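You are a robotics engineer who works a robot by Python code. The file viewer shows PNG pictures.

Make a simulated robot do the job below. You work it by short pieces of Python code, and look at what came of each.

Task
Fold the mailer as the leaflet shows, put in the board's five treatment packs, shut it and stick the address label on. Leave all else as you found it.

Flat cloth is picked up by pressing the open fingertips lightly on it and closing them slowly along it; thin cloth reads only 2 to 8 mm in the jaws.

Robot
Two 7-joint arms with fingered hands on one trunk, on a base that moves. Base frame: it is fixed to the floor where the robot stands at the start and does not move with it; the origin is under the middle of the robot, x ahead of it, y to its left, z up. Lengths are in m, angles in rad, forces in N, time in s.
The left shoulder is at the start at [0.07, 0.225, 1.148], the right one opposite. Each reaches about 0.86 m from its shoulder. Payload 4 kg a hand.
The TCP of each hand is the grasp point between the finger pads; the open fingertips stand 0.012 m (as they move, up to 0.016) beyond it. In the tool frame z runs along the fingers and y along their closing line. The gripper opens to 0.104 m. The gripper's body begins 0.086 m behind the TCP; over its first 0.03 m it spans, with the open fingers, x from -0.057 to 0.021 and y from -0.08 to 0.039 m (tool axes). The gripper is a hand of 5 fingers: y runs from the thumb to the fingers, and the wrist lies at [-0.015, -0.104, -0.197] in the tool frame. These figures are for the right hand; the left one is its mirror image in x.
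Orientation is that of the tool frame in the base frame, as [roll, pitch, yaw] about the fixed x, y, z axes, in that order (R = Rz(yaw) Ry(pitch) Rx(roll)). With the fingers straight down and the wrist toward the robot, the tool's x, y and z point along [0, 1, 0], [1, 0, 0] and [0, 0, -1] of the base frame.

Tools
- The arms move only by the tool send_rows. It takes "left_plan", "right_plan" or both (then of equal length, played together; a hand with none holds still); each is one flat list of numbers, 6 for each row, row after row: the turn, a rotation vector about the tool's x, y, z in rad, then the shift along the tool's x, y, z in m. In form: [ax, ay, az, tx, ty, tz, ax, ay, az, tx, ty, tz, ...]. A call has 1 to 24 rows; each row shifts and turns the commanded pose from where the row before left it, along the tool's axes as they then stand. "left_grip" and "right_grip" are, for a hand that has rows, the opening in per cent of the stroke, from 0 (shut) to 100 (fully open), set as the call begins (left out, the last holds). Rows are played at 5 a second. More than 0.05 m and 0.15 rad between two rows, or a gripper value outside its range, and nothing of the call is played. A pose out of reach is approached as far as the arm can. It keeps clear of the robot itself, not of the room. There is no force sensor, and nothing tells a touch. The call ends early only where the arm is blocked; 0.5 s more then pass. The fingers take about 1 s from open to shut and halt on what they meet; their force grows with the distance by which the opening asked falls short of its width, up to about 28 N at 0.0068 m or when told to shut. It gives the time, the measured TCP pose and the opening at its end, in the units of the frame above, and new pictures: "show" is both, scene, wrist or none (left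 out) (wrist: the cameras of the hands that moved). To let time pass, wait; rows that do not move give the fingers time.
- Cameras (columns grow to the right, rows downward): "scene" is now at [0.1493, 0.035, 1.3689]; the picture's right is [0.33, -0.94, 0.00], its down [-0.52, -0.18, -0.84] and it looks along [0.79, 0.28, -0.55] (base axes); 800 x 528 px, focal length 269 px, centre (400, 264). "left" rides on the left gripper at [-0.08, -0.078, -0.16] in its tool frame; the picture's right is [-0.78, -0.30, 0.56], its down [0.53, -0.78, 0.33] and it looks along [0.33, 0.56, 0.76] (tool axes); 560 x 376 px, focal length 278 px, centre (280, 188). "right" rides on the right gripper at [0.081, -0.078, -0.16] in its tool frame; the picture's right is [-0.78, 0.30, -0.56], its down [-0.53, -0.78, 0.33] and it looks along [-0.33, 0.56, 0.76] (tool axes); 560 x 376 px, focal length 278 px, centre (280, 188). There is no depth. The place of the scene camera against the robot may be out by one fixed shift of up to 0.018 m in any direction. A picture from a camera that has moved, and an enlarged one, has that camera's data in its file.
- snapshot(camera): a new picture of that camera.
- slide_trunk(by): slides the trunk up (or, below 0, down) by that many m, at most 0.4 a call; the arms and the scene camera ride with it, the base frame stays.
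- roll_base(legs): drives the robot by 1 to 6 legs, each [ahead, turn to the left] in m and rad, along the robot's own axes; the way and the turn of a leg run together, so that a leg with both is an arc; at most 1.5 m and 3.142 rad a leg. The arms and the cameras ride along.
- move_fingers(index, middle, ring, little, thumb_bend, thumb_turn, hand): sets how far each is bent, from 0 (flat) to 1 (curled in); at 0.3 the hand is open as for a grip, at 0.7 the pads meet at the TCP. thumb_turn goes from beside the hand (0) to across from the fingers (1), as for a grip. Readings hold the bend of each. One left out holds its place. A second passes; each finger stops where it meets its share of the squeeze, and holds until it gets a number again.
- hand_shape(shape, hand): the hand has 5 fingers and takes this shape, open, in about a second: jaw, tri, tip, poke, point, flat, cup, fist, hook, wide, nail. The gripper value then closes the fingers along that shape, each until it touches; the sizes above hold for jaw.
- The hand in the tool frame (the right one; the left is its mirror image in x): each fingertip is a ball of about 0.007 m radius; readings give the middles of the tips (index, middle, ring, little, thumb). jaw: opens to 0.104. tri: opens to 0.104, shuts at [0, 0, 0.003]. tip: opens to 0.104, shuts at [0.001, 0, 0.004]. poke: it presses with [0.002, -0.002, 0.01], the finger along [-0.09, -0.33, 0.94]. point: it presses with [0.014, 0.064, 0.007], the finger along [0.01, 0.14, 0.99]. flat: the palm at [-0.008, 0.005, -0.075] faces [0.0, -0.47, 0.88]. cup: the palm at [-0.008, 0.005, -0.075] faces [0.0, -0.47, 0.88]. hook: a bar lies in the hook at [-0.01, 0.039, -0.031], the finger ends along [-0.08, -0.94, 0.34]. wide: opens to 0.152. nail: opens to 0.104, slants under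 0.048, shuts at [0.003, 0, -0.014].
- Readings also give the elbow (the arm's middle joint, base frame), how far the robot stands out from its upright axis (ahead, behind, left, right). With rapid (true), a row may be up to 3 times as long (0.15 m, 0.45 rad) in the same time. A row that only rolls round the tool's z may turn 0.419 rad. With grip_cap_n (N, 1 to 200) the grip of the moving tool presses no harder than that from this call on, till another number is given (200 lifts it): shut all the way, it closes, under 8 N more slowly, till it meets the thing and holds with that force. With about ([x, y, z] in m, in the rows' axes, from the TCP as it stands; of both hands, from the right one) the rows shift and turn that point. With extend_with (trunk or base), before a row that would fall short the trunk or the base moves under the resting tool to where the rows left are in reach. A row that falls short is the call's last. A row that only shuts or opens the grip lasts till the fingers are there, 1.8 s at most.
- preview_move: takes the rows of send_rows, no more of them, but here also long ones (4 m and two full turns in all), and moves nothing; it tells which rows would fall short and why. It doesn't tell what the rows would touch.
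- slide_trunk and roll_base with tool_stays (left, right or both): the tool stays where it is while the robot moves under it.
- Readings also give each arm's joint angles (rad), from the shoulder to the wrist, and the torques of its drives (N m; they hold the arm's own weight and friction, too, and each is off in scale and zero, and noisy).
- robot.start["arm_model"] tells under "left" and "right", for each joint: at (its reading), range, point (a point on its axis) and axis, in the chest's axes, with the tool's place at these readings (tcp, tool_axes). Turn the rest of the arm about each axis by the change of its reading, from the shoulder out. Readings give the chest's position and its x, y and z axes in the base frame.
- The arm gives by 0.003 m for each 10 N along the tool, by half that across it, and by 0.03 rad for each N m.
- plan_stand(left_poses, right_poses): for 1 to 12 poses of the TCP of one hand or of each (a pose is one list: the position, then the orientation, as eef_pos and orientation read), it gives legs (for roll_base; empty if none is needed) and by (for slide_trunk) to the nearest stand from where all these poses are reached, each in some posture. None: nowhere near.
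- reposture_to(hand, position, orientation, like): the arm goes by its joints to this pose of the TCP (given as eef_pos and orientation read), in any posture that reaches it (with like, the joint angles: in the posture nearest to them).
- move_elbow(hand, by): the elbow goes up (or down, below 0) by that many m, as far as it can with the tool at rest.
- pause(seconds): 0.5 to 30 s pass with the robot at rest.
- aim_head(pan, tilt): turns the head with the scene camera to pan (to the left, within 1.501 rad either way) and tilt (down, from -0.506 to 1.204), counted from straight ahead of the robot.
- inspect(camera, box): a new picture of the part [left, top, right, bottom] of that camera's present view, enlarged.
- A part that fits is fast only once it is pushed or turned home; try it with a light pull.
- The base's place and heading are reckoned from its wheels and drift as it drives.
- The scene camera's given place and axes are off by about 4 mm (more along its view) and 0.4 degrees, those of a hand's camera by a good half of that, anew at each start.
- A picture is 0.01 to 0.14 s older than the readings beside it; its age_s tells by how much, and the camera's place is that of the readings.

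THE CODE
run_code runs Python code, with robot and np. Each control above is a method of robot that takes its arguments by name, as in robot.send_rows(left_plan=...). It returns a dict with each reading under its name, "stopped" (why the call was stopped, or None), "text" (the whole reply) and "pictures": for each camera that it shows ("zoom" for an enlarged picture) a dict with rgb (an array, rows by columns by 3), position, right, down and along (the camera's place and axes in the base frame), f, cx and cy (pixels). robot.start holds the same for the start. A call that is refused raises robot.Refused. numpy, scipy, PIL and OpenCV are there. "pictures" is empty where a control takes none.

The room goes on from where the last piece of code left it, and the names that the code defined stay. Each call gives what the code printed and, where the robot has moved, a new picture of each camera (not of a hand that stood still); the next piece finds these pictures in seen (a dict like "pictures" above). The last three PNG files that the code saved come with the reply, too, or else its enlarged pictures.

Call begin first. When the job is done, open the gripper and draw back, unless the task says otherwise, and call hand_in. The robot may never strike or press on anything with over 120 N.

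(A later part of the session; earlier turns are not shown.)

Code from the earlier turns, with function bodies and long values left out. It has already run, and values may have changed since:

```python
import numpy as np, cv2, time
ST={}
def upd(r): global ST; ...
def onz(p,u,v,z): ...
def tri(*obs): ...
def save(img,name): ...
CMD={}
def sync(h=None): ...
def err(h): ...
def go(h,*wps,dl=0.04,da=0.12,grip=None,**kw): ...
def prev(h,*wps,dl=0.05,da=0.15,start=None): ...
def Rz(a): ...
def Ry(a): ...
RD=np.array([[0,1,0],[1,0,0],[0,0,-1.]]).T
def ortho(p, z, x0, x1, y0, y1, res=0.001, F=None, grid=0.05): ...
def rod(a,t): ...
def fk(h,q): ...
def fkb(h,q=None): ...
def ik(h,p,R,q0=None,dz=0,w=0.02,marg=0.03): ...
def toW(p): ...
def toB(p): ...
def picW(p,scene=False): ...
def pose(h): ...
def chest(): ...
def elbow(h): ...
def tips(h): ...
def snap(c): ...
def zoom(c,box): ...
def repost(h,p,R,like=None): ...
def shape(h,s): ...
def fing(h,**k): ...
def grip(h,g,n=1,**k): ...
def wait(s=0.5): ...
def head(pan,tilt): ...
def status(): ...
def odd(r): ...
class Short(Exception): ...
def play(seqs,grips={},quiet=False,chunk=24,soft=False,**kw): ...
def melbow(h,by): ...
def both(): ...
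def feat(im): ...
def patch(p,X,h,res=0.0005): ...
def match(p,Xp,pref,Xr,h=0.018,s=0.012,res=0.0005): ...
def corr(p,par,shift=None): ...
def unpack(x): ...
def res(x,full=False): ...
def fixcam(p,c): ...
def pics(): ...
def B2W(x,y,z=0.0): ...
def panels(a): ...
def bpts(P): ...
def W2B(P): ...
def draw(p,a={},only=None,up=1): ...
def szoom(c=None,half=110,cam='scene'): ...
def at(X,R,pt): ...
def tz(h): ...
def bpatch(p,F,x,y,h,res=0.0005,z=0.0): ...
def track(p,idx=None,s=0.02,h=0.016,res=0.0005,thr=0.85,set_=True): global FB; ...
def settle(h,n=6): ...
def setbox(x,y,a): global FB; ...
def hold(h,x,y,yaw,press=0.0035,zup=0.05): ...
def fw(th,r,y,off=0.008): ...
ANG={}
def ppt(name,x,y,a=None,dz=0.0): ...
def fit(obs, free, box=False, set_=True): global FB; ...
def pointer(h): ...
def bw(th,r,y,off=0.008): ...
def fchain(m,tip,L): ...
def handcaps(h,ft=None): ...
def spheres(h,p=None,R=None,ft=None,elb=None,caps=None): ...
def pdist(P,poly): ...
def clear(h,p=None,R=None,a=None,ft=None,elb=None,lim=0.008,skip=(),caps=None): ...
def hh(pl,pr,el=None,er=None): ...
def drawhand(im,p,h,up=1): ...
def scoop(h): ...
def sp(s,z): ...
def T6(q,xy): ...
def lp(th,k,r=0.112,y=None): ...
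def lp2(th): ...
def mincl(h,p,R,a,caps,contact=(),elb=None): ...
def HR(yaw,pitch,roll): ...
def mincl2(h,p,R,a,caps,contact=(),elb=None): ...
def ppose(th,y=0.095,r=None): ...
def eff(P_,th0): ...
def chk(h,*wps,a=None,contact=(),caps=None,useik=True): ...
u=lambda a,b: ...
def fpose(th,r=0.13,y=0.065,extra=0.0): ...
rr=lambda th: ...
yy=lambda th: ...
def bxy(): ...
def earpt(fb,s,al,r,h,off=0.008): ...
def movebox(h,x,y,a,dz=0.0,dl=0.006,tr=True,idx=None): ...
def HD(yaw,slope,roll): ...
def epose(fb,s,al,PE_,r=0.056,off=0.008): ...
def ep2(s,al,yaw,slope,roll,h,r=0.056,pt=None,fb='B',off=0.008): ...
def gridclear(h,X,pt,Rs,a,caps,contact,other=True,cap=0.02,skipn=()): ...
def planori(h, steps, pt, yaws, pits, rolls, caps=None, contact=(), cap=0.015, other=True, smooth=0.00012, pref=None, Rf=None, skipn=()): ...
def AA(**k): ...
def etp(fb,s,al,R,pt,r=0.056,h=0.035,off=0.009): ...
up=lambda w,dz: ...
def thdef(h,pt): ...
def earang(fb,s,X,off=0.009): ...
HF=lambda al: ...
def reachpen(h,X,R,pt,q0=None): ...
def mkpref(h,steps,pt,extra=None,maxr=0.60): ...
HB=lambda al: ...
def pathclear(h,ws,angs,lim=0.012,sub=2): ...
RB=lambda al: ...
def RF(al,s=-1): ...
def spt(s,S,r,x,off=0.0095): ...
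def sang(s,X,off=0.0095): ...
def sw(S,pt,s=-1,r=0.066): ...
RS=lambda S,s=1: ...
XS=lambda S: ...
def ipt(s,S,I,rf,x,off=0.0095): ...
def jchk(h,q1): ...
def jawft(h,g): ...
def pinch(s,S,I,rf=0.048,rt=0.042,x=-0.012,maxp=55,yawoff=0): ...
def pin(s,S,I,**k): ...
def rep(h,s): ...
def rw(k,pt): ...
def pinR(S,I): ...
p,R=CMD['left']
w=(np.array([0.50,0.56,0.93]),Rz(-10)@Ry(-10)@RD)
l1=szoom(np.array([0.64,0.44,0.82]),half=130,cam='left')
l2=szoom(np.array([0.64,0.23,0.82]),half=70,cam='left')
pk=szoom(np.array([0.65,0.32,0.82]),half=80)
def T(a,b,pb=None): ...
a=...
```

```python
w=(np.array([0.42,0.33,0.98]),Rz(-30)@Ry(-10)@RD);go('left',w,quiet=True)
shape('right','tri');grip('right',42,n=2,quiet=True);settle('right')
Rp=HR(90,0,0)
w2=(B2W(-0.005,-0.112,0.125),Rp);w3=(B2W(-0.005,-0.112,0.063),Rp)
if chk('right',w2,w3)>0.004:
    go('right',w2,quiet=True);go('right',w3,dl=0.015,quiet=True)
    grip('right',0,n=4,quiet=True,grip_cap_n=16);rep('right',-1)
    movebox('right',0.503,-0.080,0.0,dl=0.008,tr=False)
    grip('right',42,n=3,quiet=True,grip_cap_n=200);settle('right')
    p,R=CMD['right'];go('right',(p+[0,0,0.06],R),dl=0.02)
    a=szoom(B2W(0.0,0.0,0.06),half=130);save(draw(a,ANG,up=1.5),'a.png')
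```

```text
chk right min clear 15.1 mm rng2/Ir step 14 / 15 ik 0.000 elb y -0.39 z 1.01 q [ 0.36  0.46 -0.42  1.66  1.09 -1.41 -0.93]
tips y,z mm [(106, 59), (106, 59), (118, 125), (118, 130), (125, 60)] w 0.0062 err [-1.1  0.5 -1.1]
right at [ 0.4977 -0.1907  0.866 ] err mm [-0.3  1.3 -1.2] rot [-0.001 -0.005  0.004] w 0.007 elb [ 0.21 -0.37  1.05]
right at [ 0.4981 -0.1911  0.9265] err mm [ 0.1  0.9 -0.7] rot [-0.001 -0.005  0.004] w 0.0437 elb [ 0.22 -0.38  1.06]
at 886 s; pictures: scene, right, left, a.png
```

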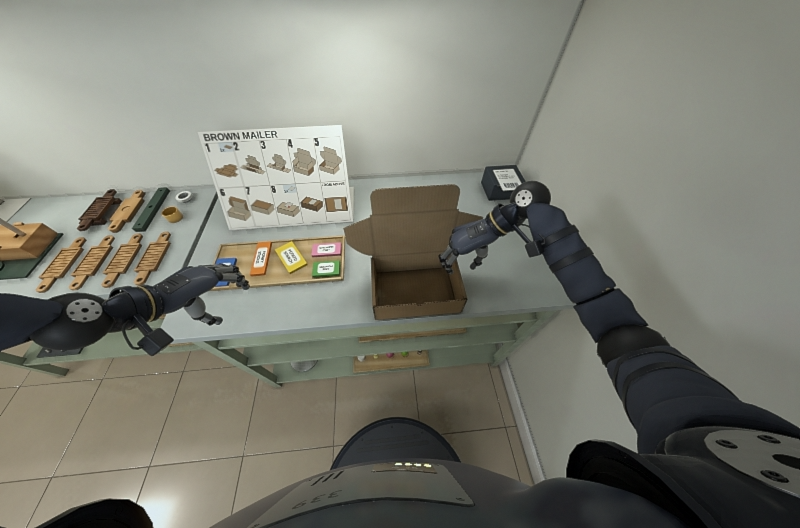

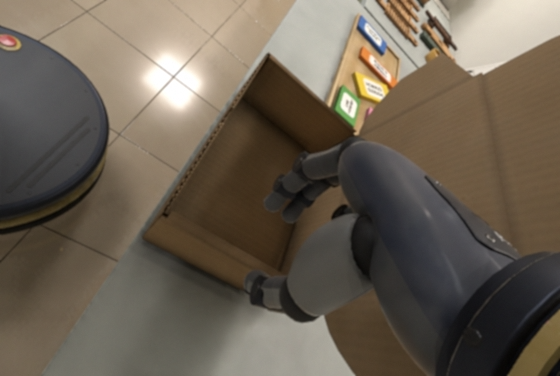

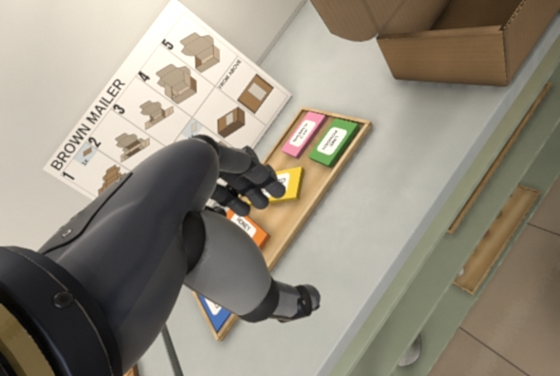

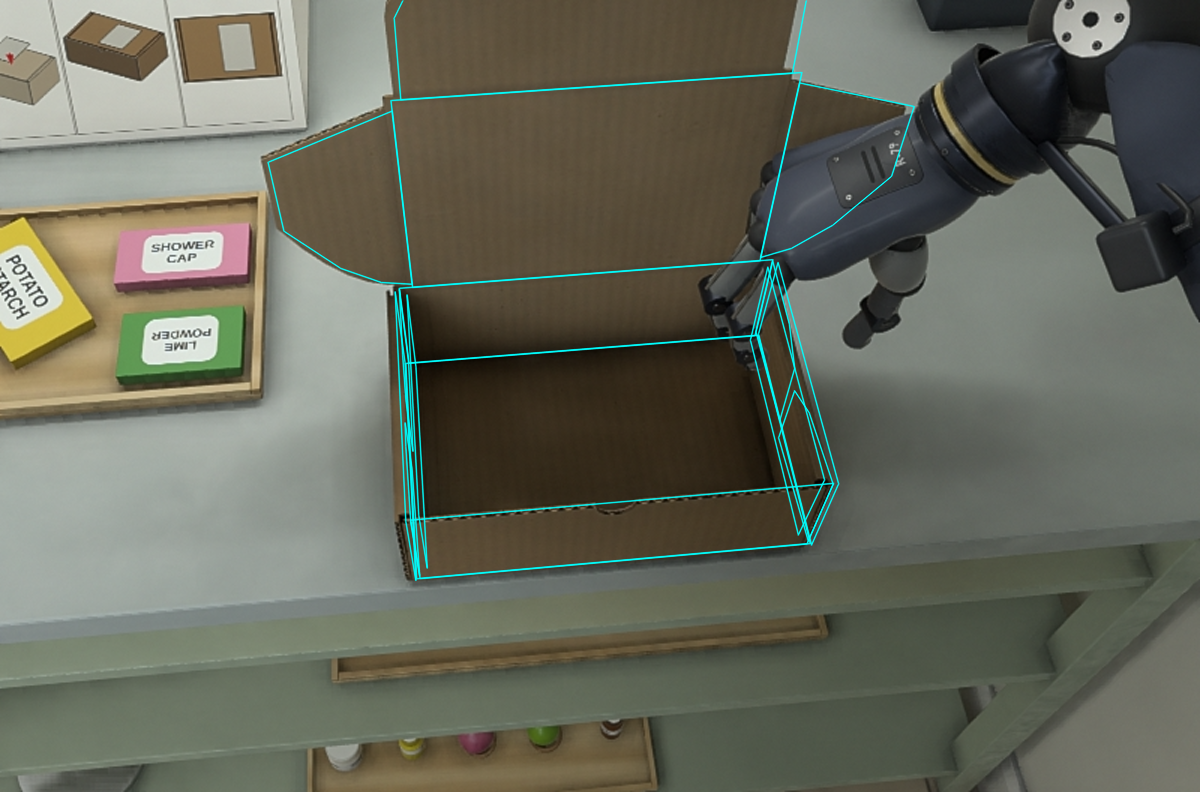

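```python
setbox(0.5035,-0.0767,0.0)
w1=(np.array([0.44,-0.25,0.98]),Rz(60)@Ry(-15)@RD);w2=(np.array([0.36,-0.30,0.99]),Rz(25)@Ry(-30)@RD)
chk('right',w1,w2);go('right',w1,w2)
if elbow('right')[1]<-0.41: melbow('right',-0.06)
w=(np.array([0.42,0.30,1.01]),Rz(-30)@Ry(-10)@RD);go('left',w)
print(ST['robot x, y, heading'],ST['stands out'],toW([*ST['robot x, y, heading'][:2],0]),np.degrees(ST['robot x, y, heading'][2]-0.543))
r=upd(robot.roll_base(legs=[[0.085,0]]));print(odd(r),r['stopped'])
r=upd(robot.slide_trunk(by=-0.06));print(odd(r),r['stopped']);sync()
print(toW([*ST['robot x, y, heading'][:2],0]),np.degrees(ST['robot x, y, heading'][2]-0.543),chest()[0]);status()
p=head(0.25,0.95)
a=szoom(B2W(0.0,0.0,0.06),half=150);save(draw(a,ANG,up=1.5),'a.png')
```

```text
chk right min clear 44.8 mm idx3/Ir step 0 / 17 ik 0.000 elb y -0.42 z 1.00 q [-0.51  0.27  0.67  2.32  1.33 -1.07 -0.77]
right at [ 0.3585 -0.298   0.9889] err mm [-1.5  2.  -1.1] rot [-0.003 -0.005  0.003] w 0.0437 elb [-0.1  -0.32  1.02]
left at [0.4205 0.2987 1.0094] err mm [ 0.5 -1.3 -0.6] rot [-0.001 -0.     0.004] w 0.0671 elb [0.19 0.51 1.44]
[0.2554, 0.1893, 0.546] [0.499, 0.27, 0.562, 0.479] [-0.0102  0.0253  0.    ] 0.17188733853924712
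{} None
{} None
[0.0737 0.0276 0.    ] 0.11459155902616475 [0.0733 0.0241 1.2255]
left [0.5038 0.2978 0.9508] elbow [0.278  0.505  1.3872] q [-0.604, 2.264, -0.136, 2.3, 2.534, 0.36, -0.707] bend [0.45, 0.45, 0.44, 0.45, 0.44, 0.99]
right [ 0.4427 -0.2994  0.9291] elbow [-0.0154 -0.3242  0.9612] q [-0.586, 0.346, 0.635, 2.309, 1.361, -0.955, -0.766] bend [0.54, 0.53, 0.95, 0.96, 0.52, 1.0]
at 893 s; pictures: scene, right, left, a.png
```

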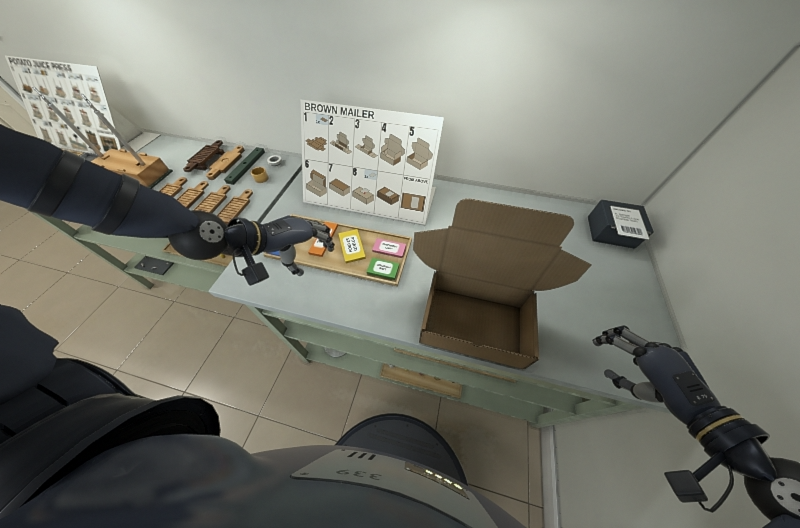

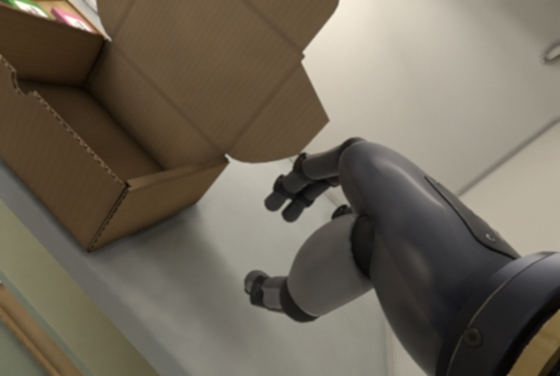

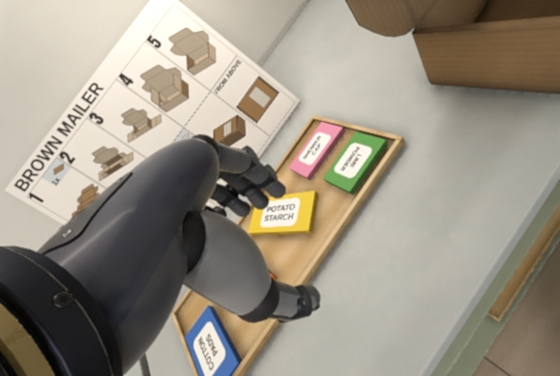

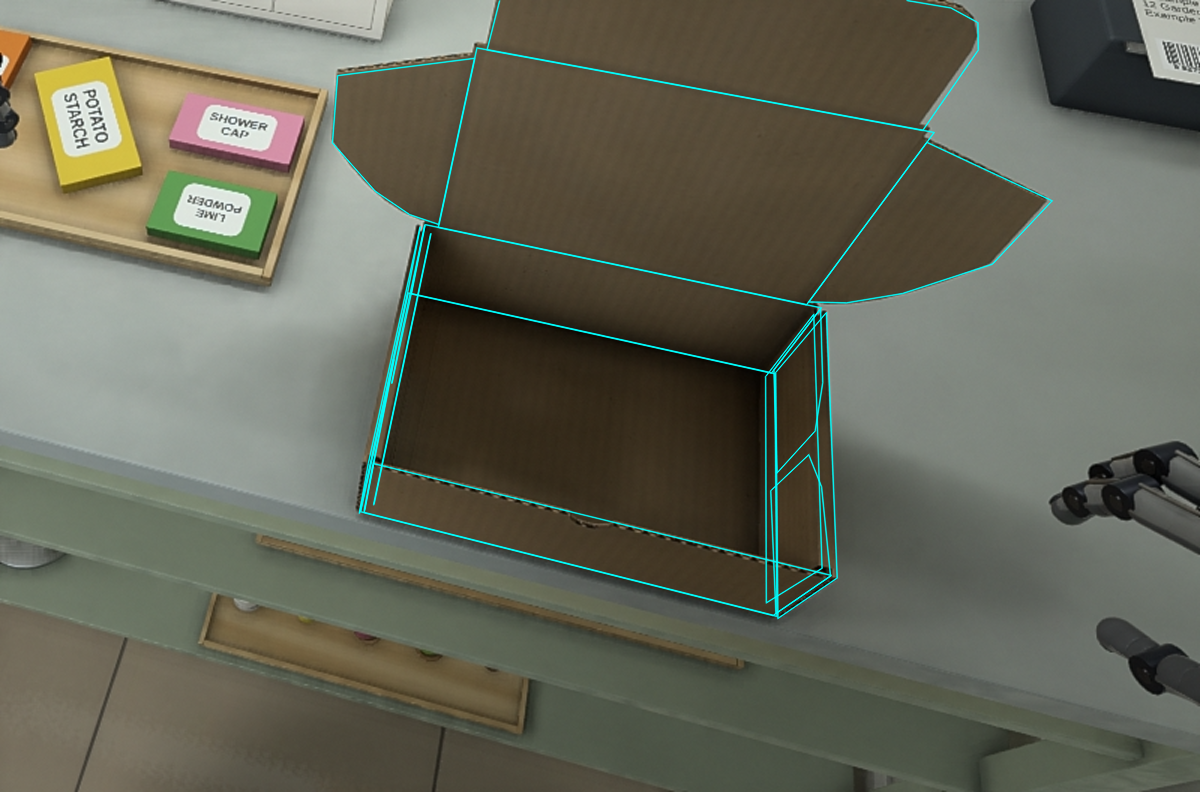

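```python
pq=np.array([0.47,0.13,0.98]);Rq=Rz(-90)@RD
q,e1,e2,pts=ik('left',pq,Rq,[0.5,0.4,-0.8,1.8,1.1,-1.1,-0.6]);print(np.round(q,2),e1,pts[3])
pq=np.array([0.50,0.28,0.98]);Rq=Rz(-70)@RD
q,e1,e2,pts=ik('left',pq,Rq,[0.3,0.5,-0.5,1.8,1.1,-1.1,-0.4]);print(np.round(q,2),e1,pts[3])
if jchk('left',q)>0.04: repost('left',pq,Rq,like=q);print(ST['left_joint angles'])
```

```text
[ 0.69  0.72 -0.65  2.13  1.45 -1.51 -0.5 ] 1.1211107871103382e-05 [0.3192 0.4569 1.0376]
[ 0.35  0.96 -0.18  2.06  1.52 -1.48 -0.59] 1.4462769539066501e-05 [0.2278 0.5182 1.0527]
joint path clear (np.float64(0.1122798142323321), 'mid3/board') tcp range [0.4772 0.28   0.95  ] [0.5048 0.2974 0.9843]
left at [0.5004 0.2786 0.9797] err mm [ 0.4 -1.4 -0.3] rot [ 0.002 -0.004 -0.002] elbow [0.2297 0.5214 1.0586]
[0.363, 0.984, -0.206, 2.065, 1.529, -1.461, -0.588]
at 896 s; pictures: scene, left
```

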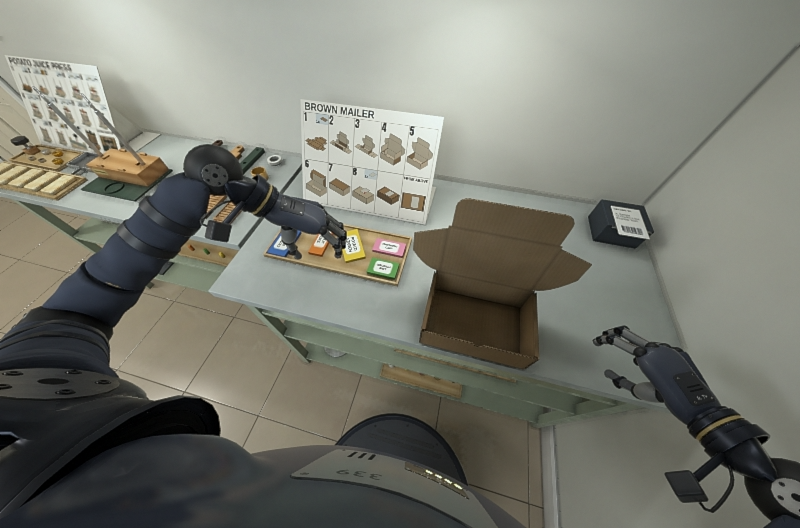

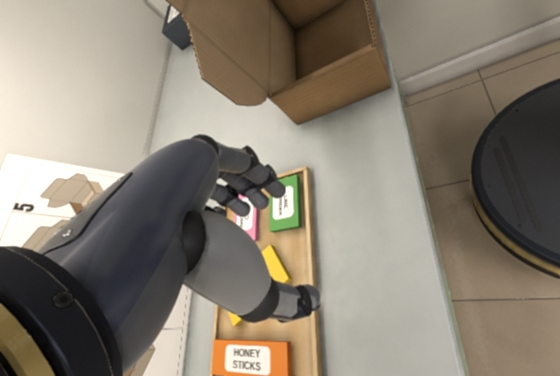

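```python
go('left',(np.array([0.46,0.27,0.86]),Rz(-70)@RD))
src='''
ZP=0.815
def findpacks(p,z=ZP,x0=0.55,x1=0.75,y0=0.11,y1=0.55,res=0.0005,show='a.png'):
    im=ortho(p,z,x0,x1,y0,y1,res=res,grid=0);hsv=cv2.cvtColor(im,cv2.COLOR_RGB2HSV).astype(int)
    H,S,V=hsv[...,0],hsv[...,1],hsv[...,2];out={}
    M={'blue':(H>98)&(H<120)&(S>110),'orange':(H>7)&(H<17)&(S>170),'yellow':(H>21)&(H<33)&(S>150),'pink':((H>155)|(H<1))&(S>55),'green':(H>50)&(H<80)&(S>100)}
    vis=im.copy()
    for n,m in M.items():
        m=cv2.morphologyEx(m.astype(np.uint8),cv2.MORPH_OPEN,np.ones((3,3),np.uint8))
        if m.sum()<2000: continue
        v0=np.percentile(V[m>0],75);m=((m>0)&(V>0.87*v0)).astype(np.uint8);m=cv2.morphologyEx(m,cv2.MORPH_OPEN,np.ones((5,5),np.uint8))
        cs,_=cv2.findContours(m,cv2.RETR_EXTERNAL,cv2.CHAIN_APPROX_NONE);cs=[c for c in cs if cv2.contourArea(c)>600]
        if not cs: continue
        rc=cv2.minAreaRect(np.vstack(cs));B=cv2.boxPoints(rc);cv2.polylines(vis,[B.astype(np.int32)],True,(255,0,0),1)
        Wp=np.stack([x1-B[:,1]*res,y1-B[:,0]*res],1);e1=Wp[1]-Wp[0];e2=Wp[2]-Wp[1]
        if np.linalg.norm(e1)<np.linalg.norm(e2): e1,e2=e2,e1
        a=(np.degrees(np.arctan2(e1[1],e1[0]))+45)%180-45
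        out[n]=(Wp.mean(0),a,np.linalg.norm(e1),np.linalg.norm(e2));print(n,Wp.mean(0),'axis %.1f L %.4f W %.4f'%out[n][1:])
    if show: save(vis,show)
    return out
'''
exec(src);open('h14.py','w').write(src)
pk=szoom(np.array([0.65,0.32,0.815]),half=85);PK=findpacks(pk)
```

```text
left at [0.4592 0.2696 0.859 ] err mm [-0.8 -0.4 -1. ] rot [ 0.002 -0.004 -0.002] w 0.0671 elb [0.16 0.52 1.03]
blue [0.6353 0.4838] axis -0.9 L 0.0648 W 0.0541
orange [0.662  0.3799] axis 0.8 L 0.1209 W 0.0401
yellow [0.6572 0.2902] axis 31.6 L 0.1071 W 0.0567
pink [0.6761 0.1825] axis 89.4 L 0.0880 W 0.0445
green [0.6028 0.1792] axis 90.0 L 0.0775 W 0.0475
at 897 s; pictures: scene, left, a.png
```

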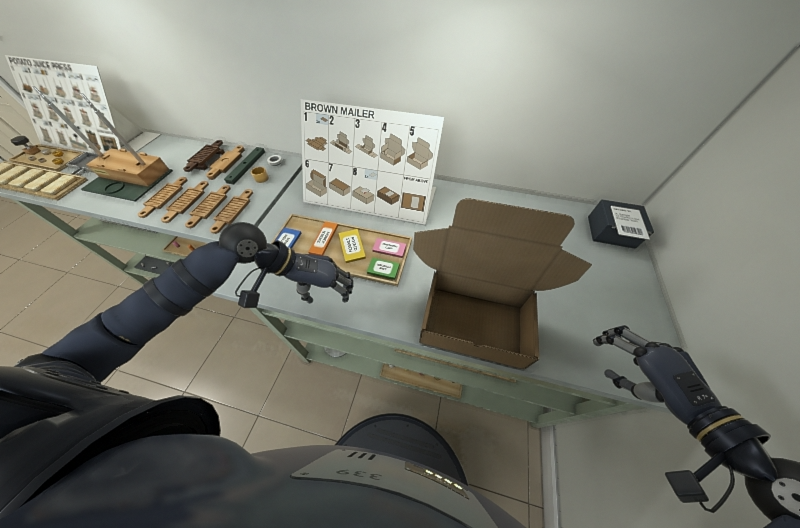

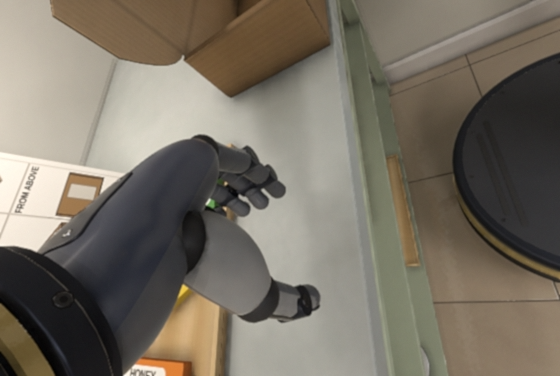

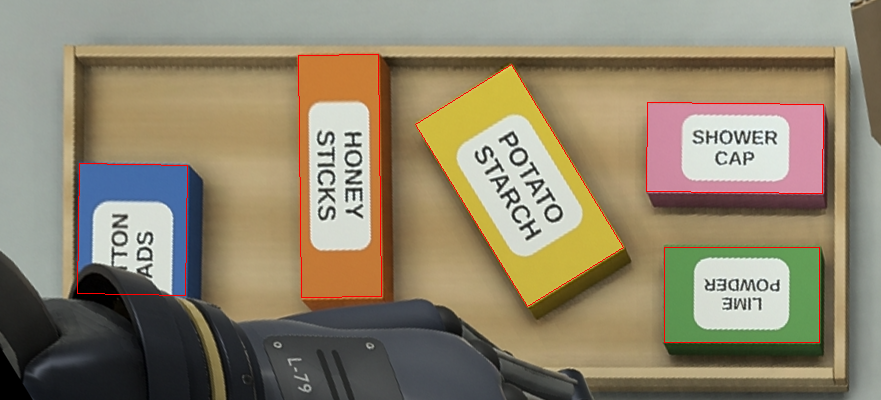

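```python
shape('left','tri');grip('left',54,n=2,quiet=True);settle('left');print(ST['left_fingertips'])
SB=np.array([0,-0.0025])
def above(n,yaw,zt=0.8165,shift=(0,0)):
    c,a,L,W_=PK[n];c=c+SB+shift;R=Rz(yaw)@RD
    return (np.r_[c,zt+0.06],R),(np.r_[c,zt+0.014],R),(np.r_[c,zt],R)
wa,wb,wc=above('orange',-89.2,shift=(-0.004,0))
w0=(np.array([0.53,0.33,0.90]),Rz(-80)@RD)
print(prev('left',w0,wa,wc)['text'][-200:])
if chk('left',w0,wa)>0.01:
    go('left',w0,wa,quiet=True);go('left',wb,dl=0.015)
    b=szoom(wc[0],half=110,cam='left');save(cv2.resize(b['rgb'],None,fx=2,fy=2,interpolation=cv2.INTER_CUBIC),'b.png')
    a=szoom(wc[0],half=45);save(a['rgb'],'a.png')
```

```text
[[-0.0087, 0.0347, 0.0037], [0.0093, 0.0354, 0.0045], [0.0248, -0.0068, -0.0545], [0.0364, -0.0087, -0.0614], [-0.0007, -0.0348, 0.0034]]
every row is in reach
left fingertips at the last pose, as now bent (base frame): [[0.657, 0.802, 0.812], [0.672, 0.811, 0.812], [0.663, 0.855, 0.871], [0.673, 0.862, 0.877], [0.627, 0.866, 0.813]]
chk left min clear 30.0 mm mid3/board step 20 / 21 ik 0.000 elb y 0.44 z 1.03 q [ 0.88  0.64 -0.49  0.89  1.42 -1.67 -1.59]
left at [0.6573 0.379  0.8315] err mm [-0.8  1.6  1. ] rot [-0.001  0.001 -0.001] w 0.0553 elb [0.37 0.43 1.06]
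at 904 s; pictures: scene, left, b.png, a.png
```

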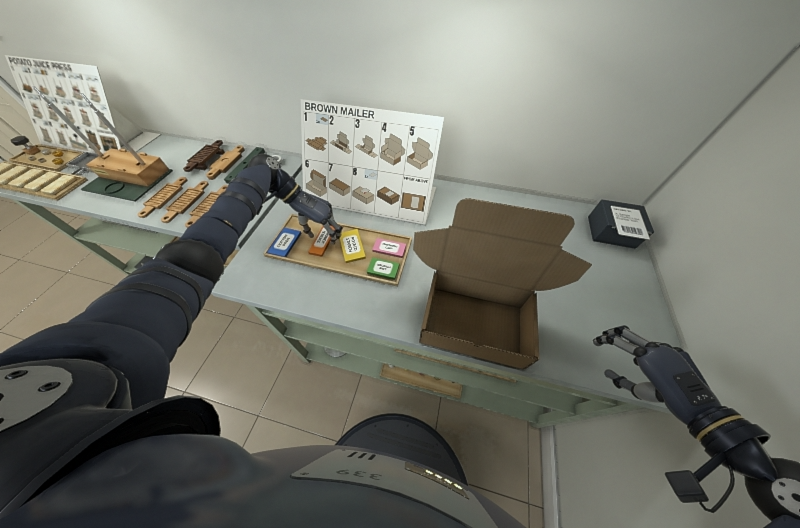

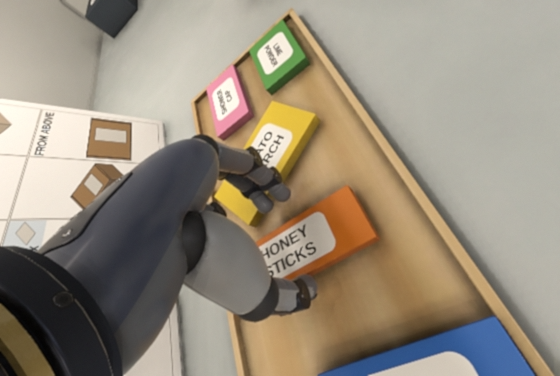

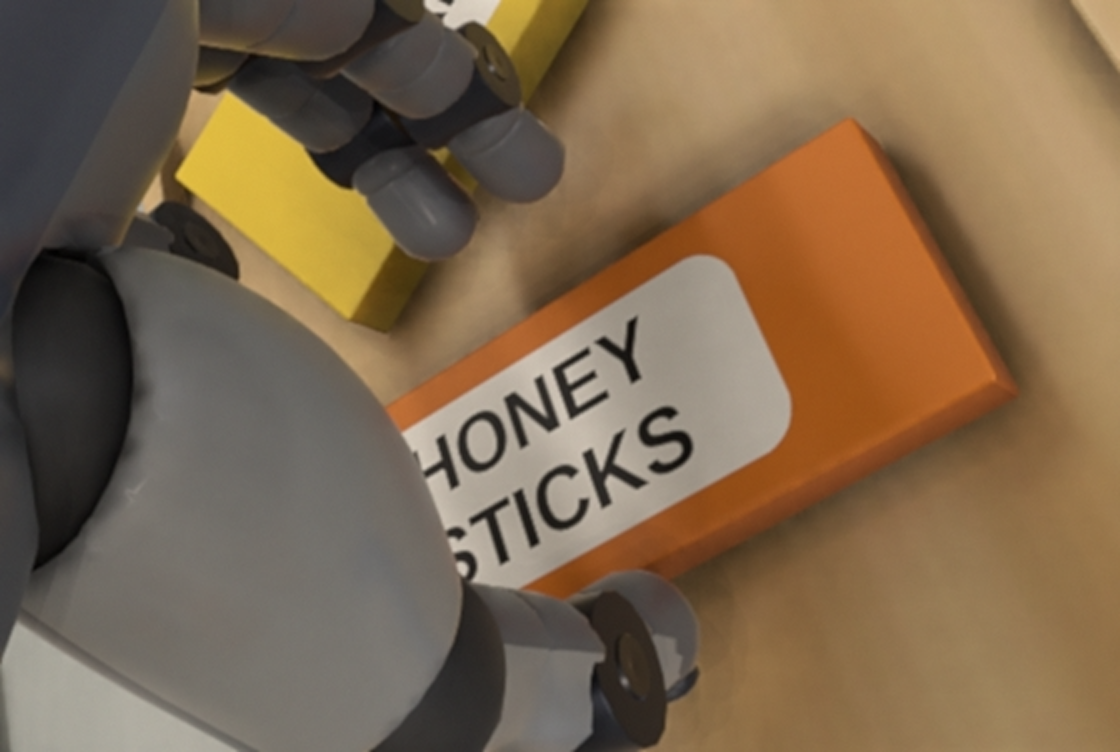

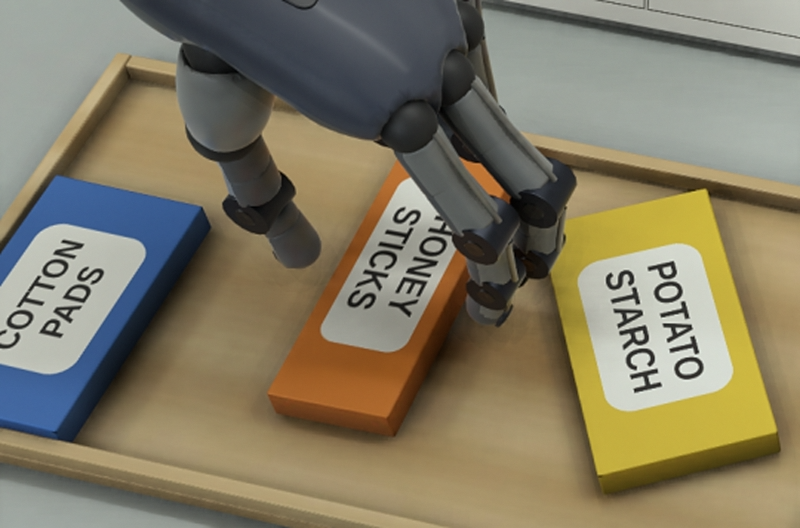

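```python
for uv in ((852,118),(997,380)): print(onz(b,uv[0]/2,uv[1]/2,0.8145), tri((b,uv[0]/2,uv[1]/2),(a,*((391,420) if uv[0]<900 else (268,395)))))
go('left',wc,dl=0.004);print(np.round(tips('left')[[0,1,4]],4))
```

```text
[0.604  0.3643 0.8145] (array([0.6049, 0.3609, 0.8081]), [0.0001, 0.0001])
[0.6035 0.4054 0.8145] (array([0.6045, 0.4034, 0.8078]), [0.0001, 0.0001])
left at [0.6576 0.3775 0.8178] err mm [-0.5  0.2  1.3] rot [-0.003 -0.001 -0.001] w 0.0553 elb [0.37 0.42 1.06]
[[0.6493 0.3427 0.8142]
 [0.6673 0.3423 0.8134]
 [0.6574 0.414  0.8153]]
at 905 s; pictures: scene, left
```

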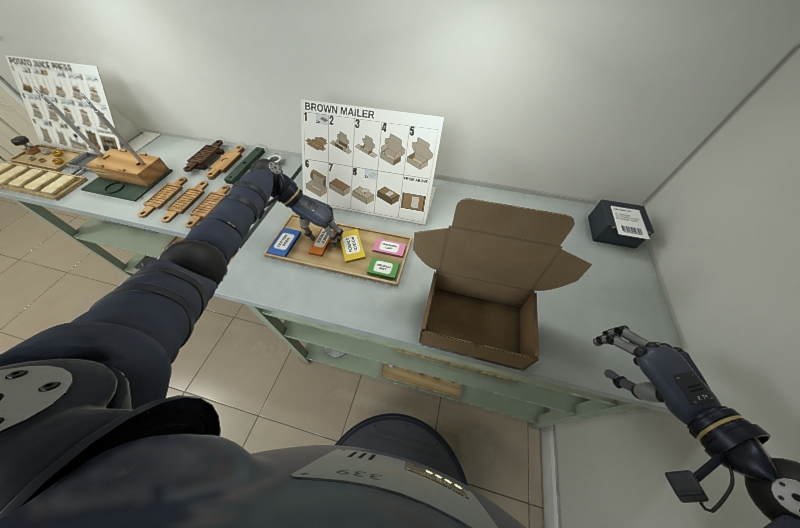

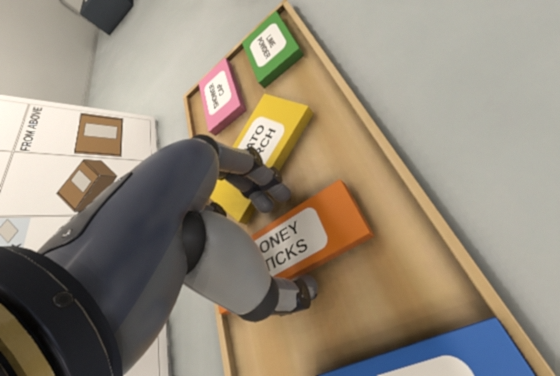

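```python
R=wc[1]
for z_ in (0.8165,0.815,0.8135,0.812,0.8105):
    go('left',(np.r_[wc[0][0],0.3805,z_],R),dl=0.004,quiet=True);e=err('left')[0]
    print(z_,np.round(e*1000,1),np.round(tips('left')[[0,1,4],2],4),ST['left_joint torques'])
    if e[2]>0.0028: break
```

```text
0.8165 [-0.9 -0.1  1. ] [0.8139 0.8139 0.815 ] [14.56, 5.52, 2.92, 3.19, 0.24, 0.05, -0.02]
0.815 [0.1 0.1 2.6] [0.8139 0.8135 0.8152] [13.66, 5.16, 2.97, 2.49, -0.14, 0.29, -0.11]
0.8135 [-0.2 -0.1  3.6] [0.8135 0.8132 0.8141] [12.69, 4.55, 2.57, 1.86, -0.29, 0.37, -0.13]
at 907 s; pictures: scene
```

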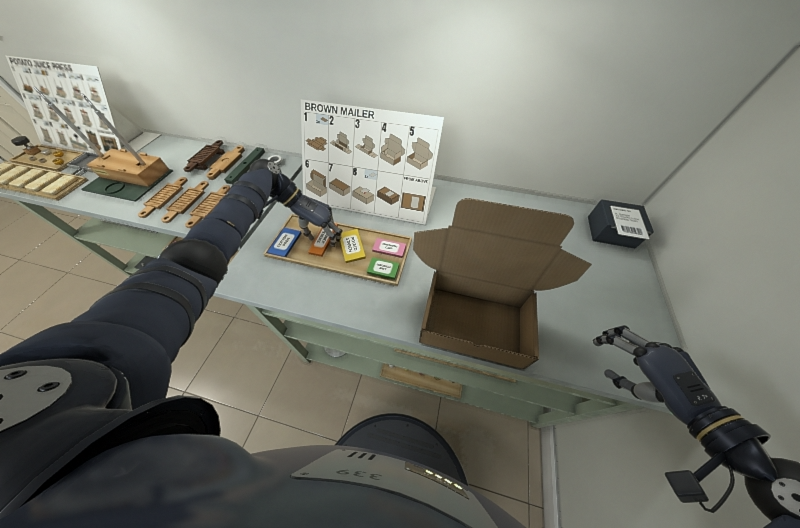

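```python
go('left',(np.r_[wc[0][0],0.3805,0.8163],R),dl=0.004,quiet=True)
grip('left',0,n=5,grip_cap_n=8);print(ST['left_fingertips'])
p,R=CMD['left'];go('left',(p+[0,0,0.03],R),dl=0.006);print(ST['left_fingertips'])
a=szoom(CMD['left'][0],half=45);save(a['rgb'],'a.png')
```

```text
left at [0.6574 0.3807 0.819 ] err mm [-0.7  0.2  2.7] rot [0.002 0.001 0.002] w 0.038 elb [0.37 0.42 1.06]
[[-0.0099, 0.0248, 0.0043], [0.0095, 0.0237, 0.0035], [0.0248, -0.0066, -0.058], [0.0362, -0.0073, -0.0641], [0.0002, -0.0292, 0.0034]]
left at [0.6574 0.3811 0.8453] err mm [-0.6  0.6 -1. ] rot [-0.003  0.001 -0.001] w 0.0377 elb [0.36 0.43 1.06]
[[-0.0082, 0.0232, 0.0036], [0.0076, 0.0232, 0.0031], [0.0242, -0.0053, -0.0644], [0.0369, -0.0054, -0.0708], [0.0002, -0.0292, 0.0034]]
at 910 s; pictures: scene, left, a.png
```

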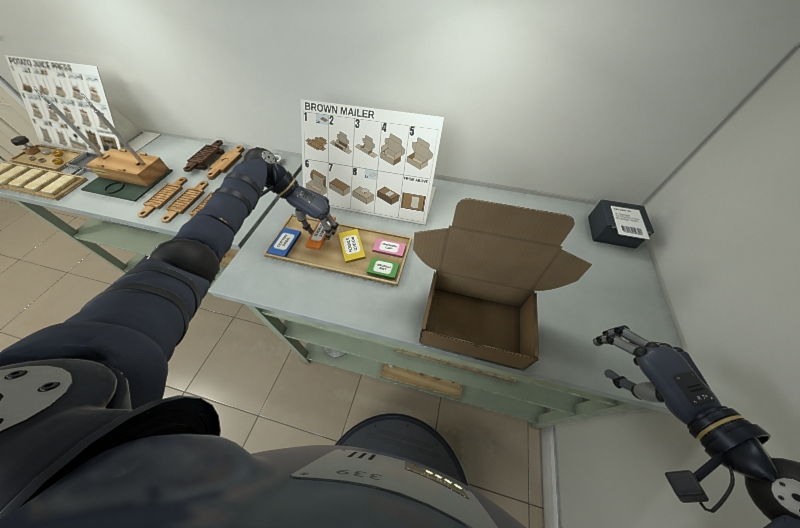

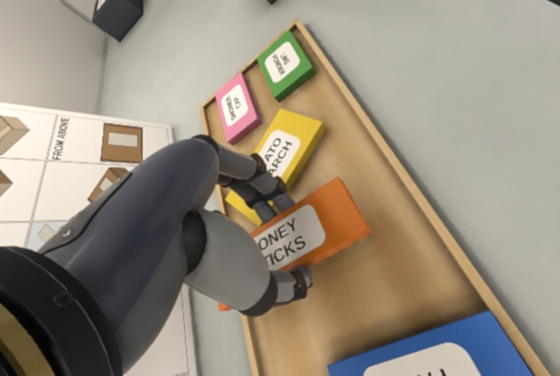

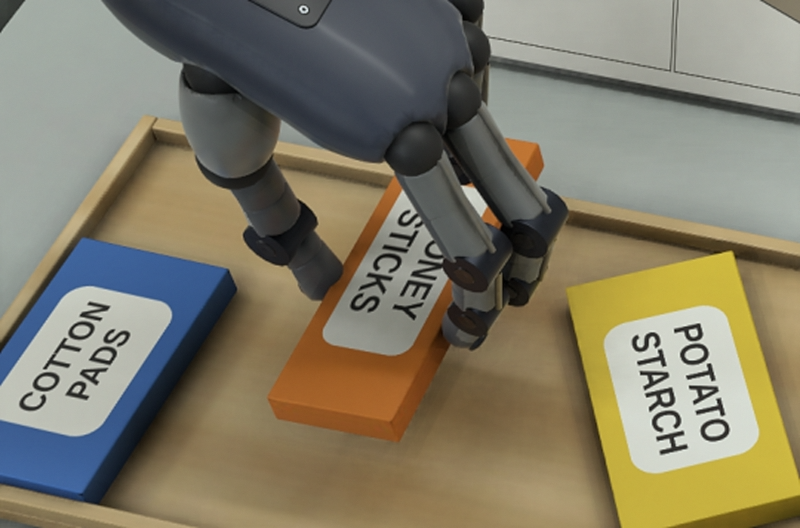

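```python
src='''
def carry(xb,yb,zb,yaw=-90,via=True):
    R=HR(yaw,0,0);p,R0=CMD['left']
    w=[(np.r_[p[:2],0.925],R0),(np.array([0.485,min(p[1],0.2),0.93]),R),(B2W(xb-0.018,yb,0.122),R),(B2W(xb,yb,0.105),R)]
    c=chk('left',*w,(B2W(xb,yb,zb+0.012),R))
    if c<0.004: raise Short()
    go('left',*w,dl=0.03,da=0.1,quiet=True);go('left',(B2W(xb,yb,zb+0.012),R),dl=0.014)
def setdown(xb,yb,zb,yaw=-90):
    R=HR(yaw,0,0)
    for dz in (0.003,0.001,-0.001,-0.003):
        go('left',(B2W(xb,yb,zb+dz),R),dl=0.004,quiet=True);e=err('left')[0];print(dz,np.round(e*1000,1),ST['left_joint torques'][0])
        if e[2]>0.0021: break
'''
exec(src);open('h14.py','a').write(src)
carry(-0.001,-0.005,0.0122)
a=szoom(B2W(0,0,0.03),half=80);save(draw(a,ANG,up=1.5),'a.png')
```

```text
chk left min clear 11.1 mm th2/board step 0 / 62 ik 0.000 elb y 0.26 z 0.96 q [ 0.59  0.1  -0.93  1.57  0.9  -1.3  -0.6 ]
left at [ 0.5025 -0.081   0.8284] err mm [ 0.   0.7 -0. ] rot [-0.002  0.003 -0.001] w 0.0376 elb [0.35 0.28 0.97]
at 917 s; pictures: scene, left, a.png
```

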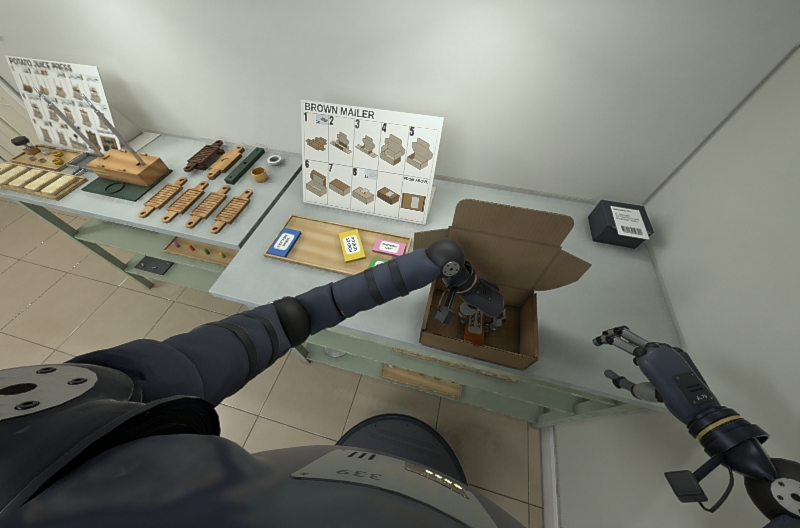

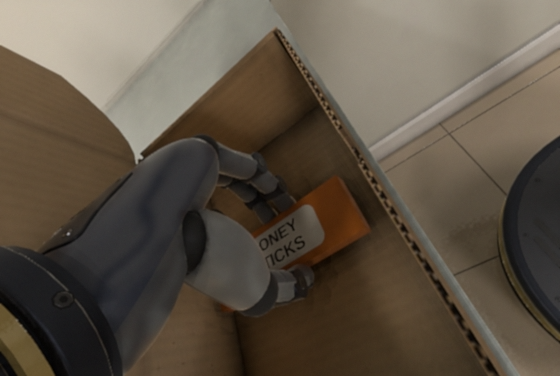

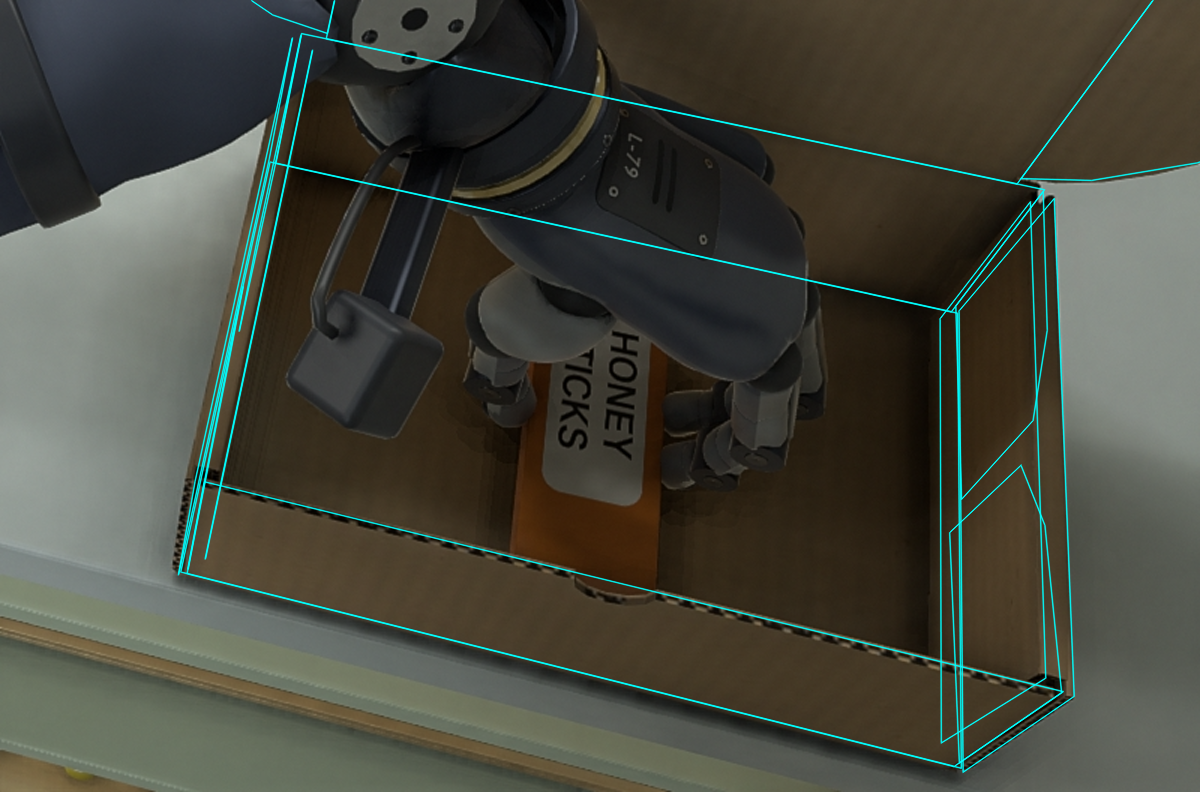

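```python
setdown(0.001,-0.005,0.0122)
src='''
def release(g):
    grip('left',g,n=4,quiet=True);settle('left')
    p,R=CMD['left'];go('left',(p+[0,0,0.02],R),dl=0.008,quiet=True);go('left',(np.r_[p[0]-0.006,p[1],0.925],R),dl=0.025,quiet=True)
def tograsp(wa,wb,g):
    p,R=CMD['left'];w0=(np.array([0.49,0.17,0.93]),R);w1=(np.r_[wa[0][:2]+[-0.03,0.0],0.90],wa[1])
    if chk('left',w0,w1,wa)<0.006: raise Short()
    go('left',w0,w1,wa,grip=g,quiet=True);go('left',wb,dl=0.015)
'''
exec(src);open('h14.py','a').write(src)
release(52)
SB=np.array([0.001,0.0])
wa,wb,wc=above('yellow',-58.4)
tograsp(wa,wb,72)
b=szoom(wc[0],half=130,cam='left');save(cv2.resize(b['rgb'],None,fx=1.5,fy=1.5,interpolation=cv2.INTER_CUBIC),'b.png')
a=szoom(wc[0],half=45);save(a['rgb'],'a.png')
```

```text
0.003 [-0.1  0.3 -0.1] 12.18
0.001 [-0.1 -0.1 -0.1] 12.31
-0.001 [-0.9  0.1 -0.3] 12.31
-0.003 [-0.9  0.1  1.2] 11.14
chk left min clear 30.6 mm idx3/board step 40 / 41 ik 0.000 elb y 0.28 z 0.99 q [ 0.65  0.68 -0.49  1.4   1.28 -1.29 -0.78]
left at [0.6587 0.2904 0.8312] err mm [0.5 0.2 0.7] rot [ 0.004  0.    -0.003] w 0.0724 elb [0.31 0.44 1.02]
at 930 s; pictures: scene, left, b.png, a.png
```

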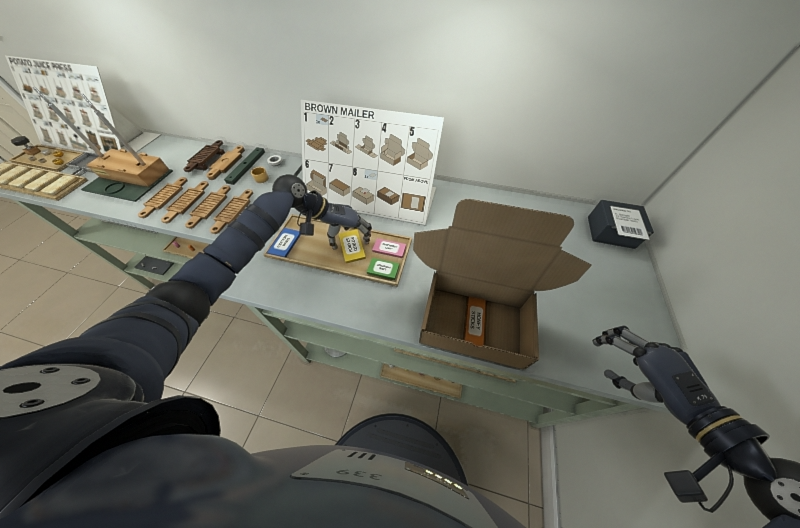

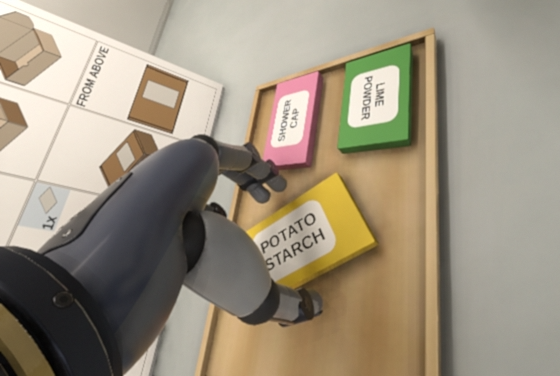

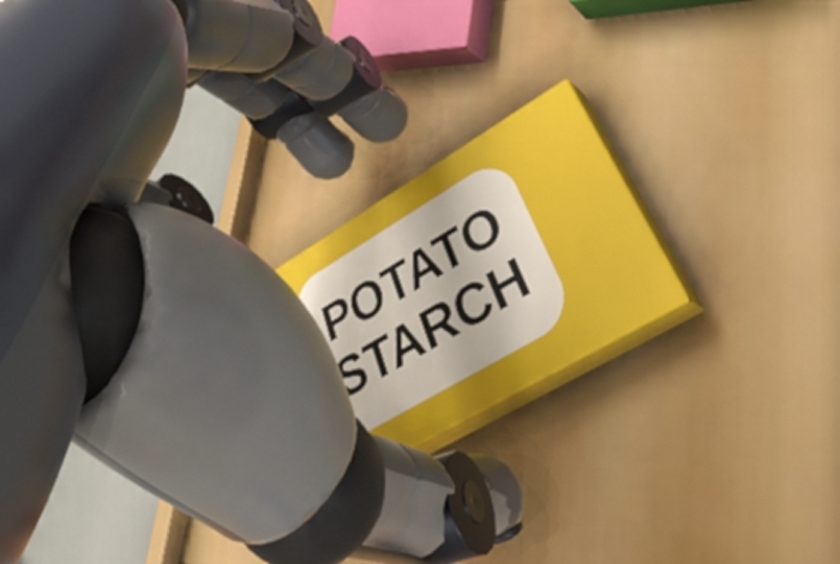

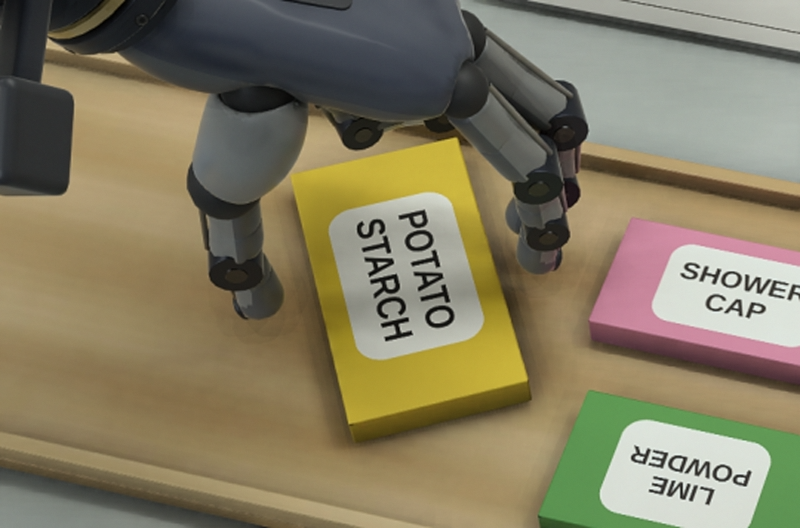

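```python
src='''
def take(wc):
    go('left',wc,dl=0.005,quiet=True);print('down',np.round(err('left')[0]*1000,1))
    grip('left',0,n=5,grip_cap_n=8,quiet=True);z=pose('left')[0][2]
    p,R=CMD['left'];go('left',(p+[0,0,0.03],R),dl=0.006,quiet=True);f=np.array(ST['left_fingertips'])
    print('w',ST['left_gripper_width'],'grasp z',z,'mid y',(f[0,1]+f[1,1])/4+f[4,1]/2)
    return (f[0,1]+f[1,1])/4+f[4,1]/2
'''
exec(src);open('h14.py','a').write(src)
my=take(wc)
a=szoom(CMD['left'][0],half=45);save(a['rgb'],'a.png')
if 0.05<ST['left_gripper_width']<0.06:
    carry(0.005,-0.002+my,0.019)
    a=szoom(B2W(0,0,0.03),half=80);save(a['rgb'],'b.png')
```

```text
down [-0.4  0.4  1.9]
w 0.0528 grasp z 0.8181999999999999 mid y -0.0009499999999999995
chk left min clear 11.3 mm mid3/board step 0 / 58 ik 0.000 elb y 0.27 z 0.97 q [ 0.65  0.13 -0.97  1.56  0.96 -1.27 -0.57]
left at [ 0.507  -0.0801  0.8356] err mm [-1.5 -0.4  0.4] rot [-0.003  0.002  0.002] w 0.0528 elb [0.35 0.28 0.97]
at 940 s; pictures: scene, left, a.png, b.png
```

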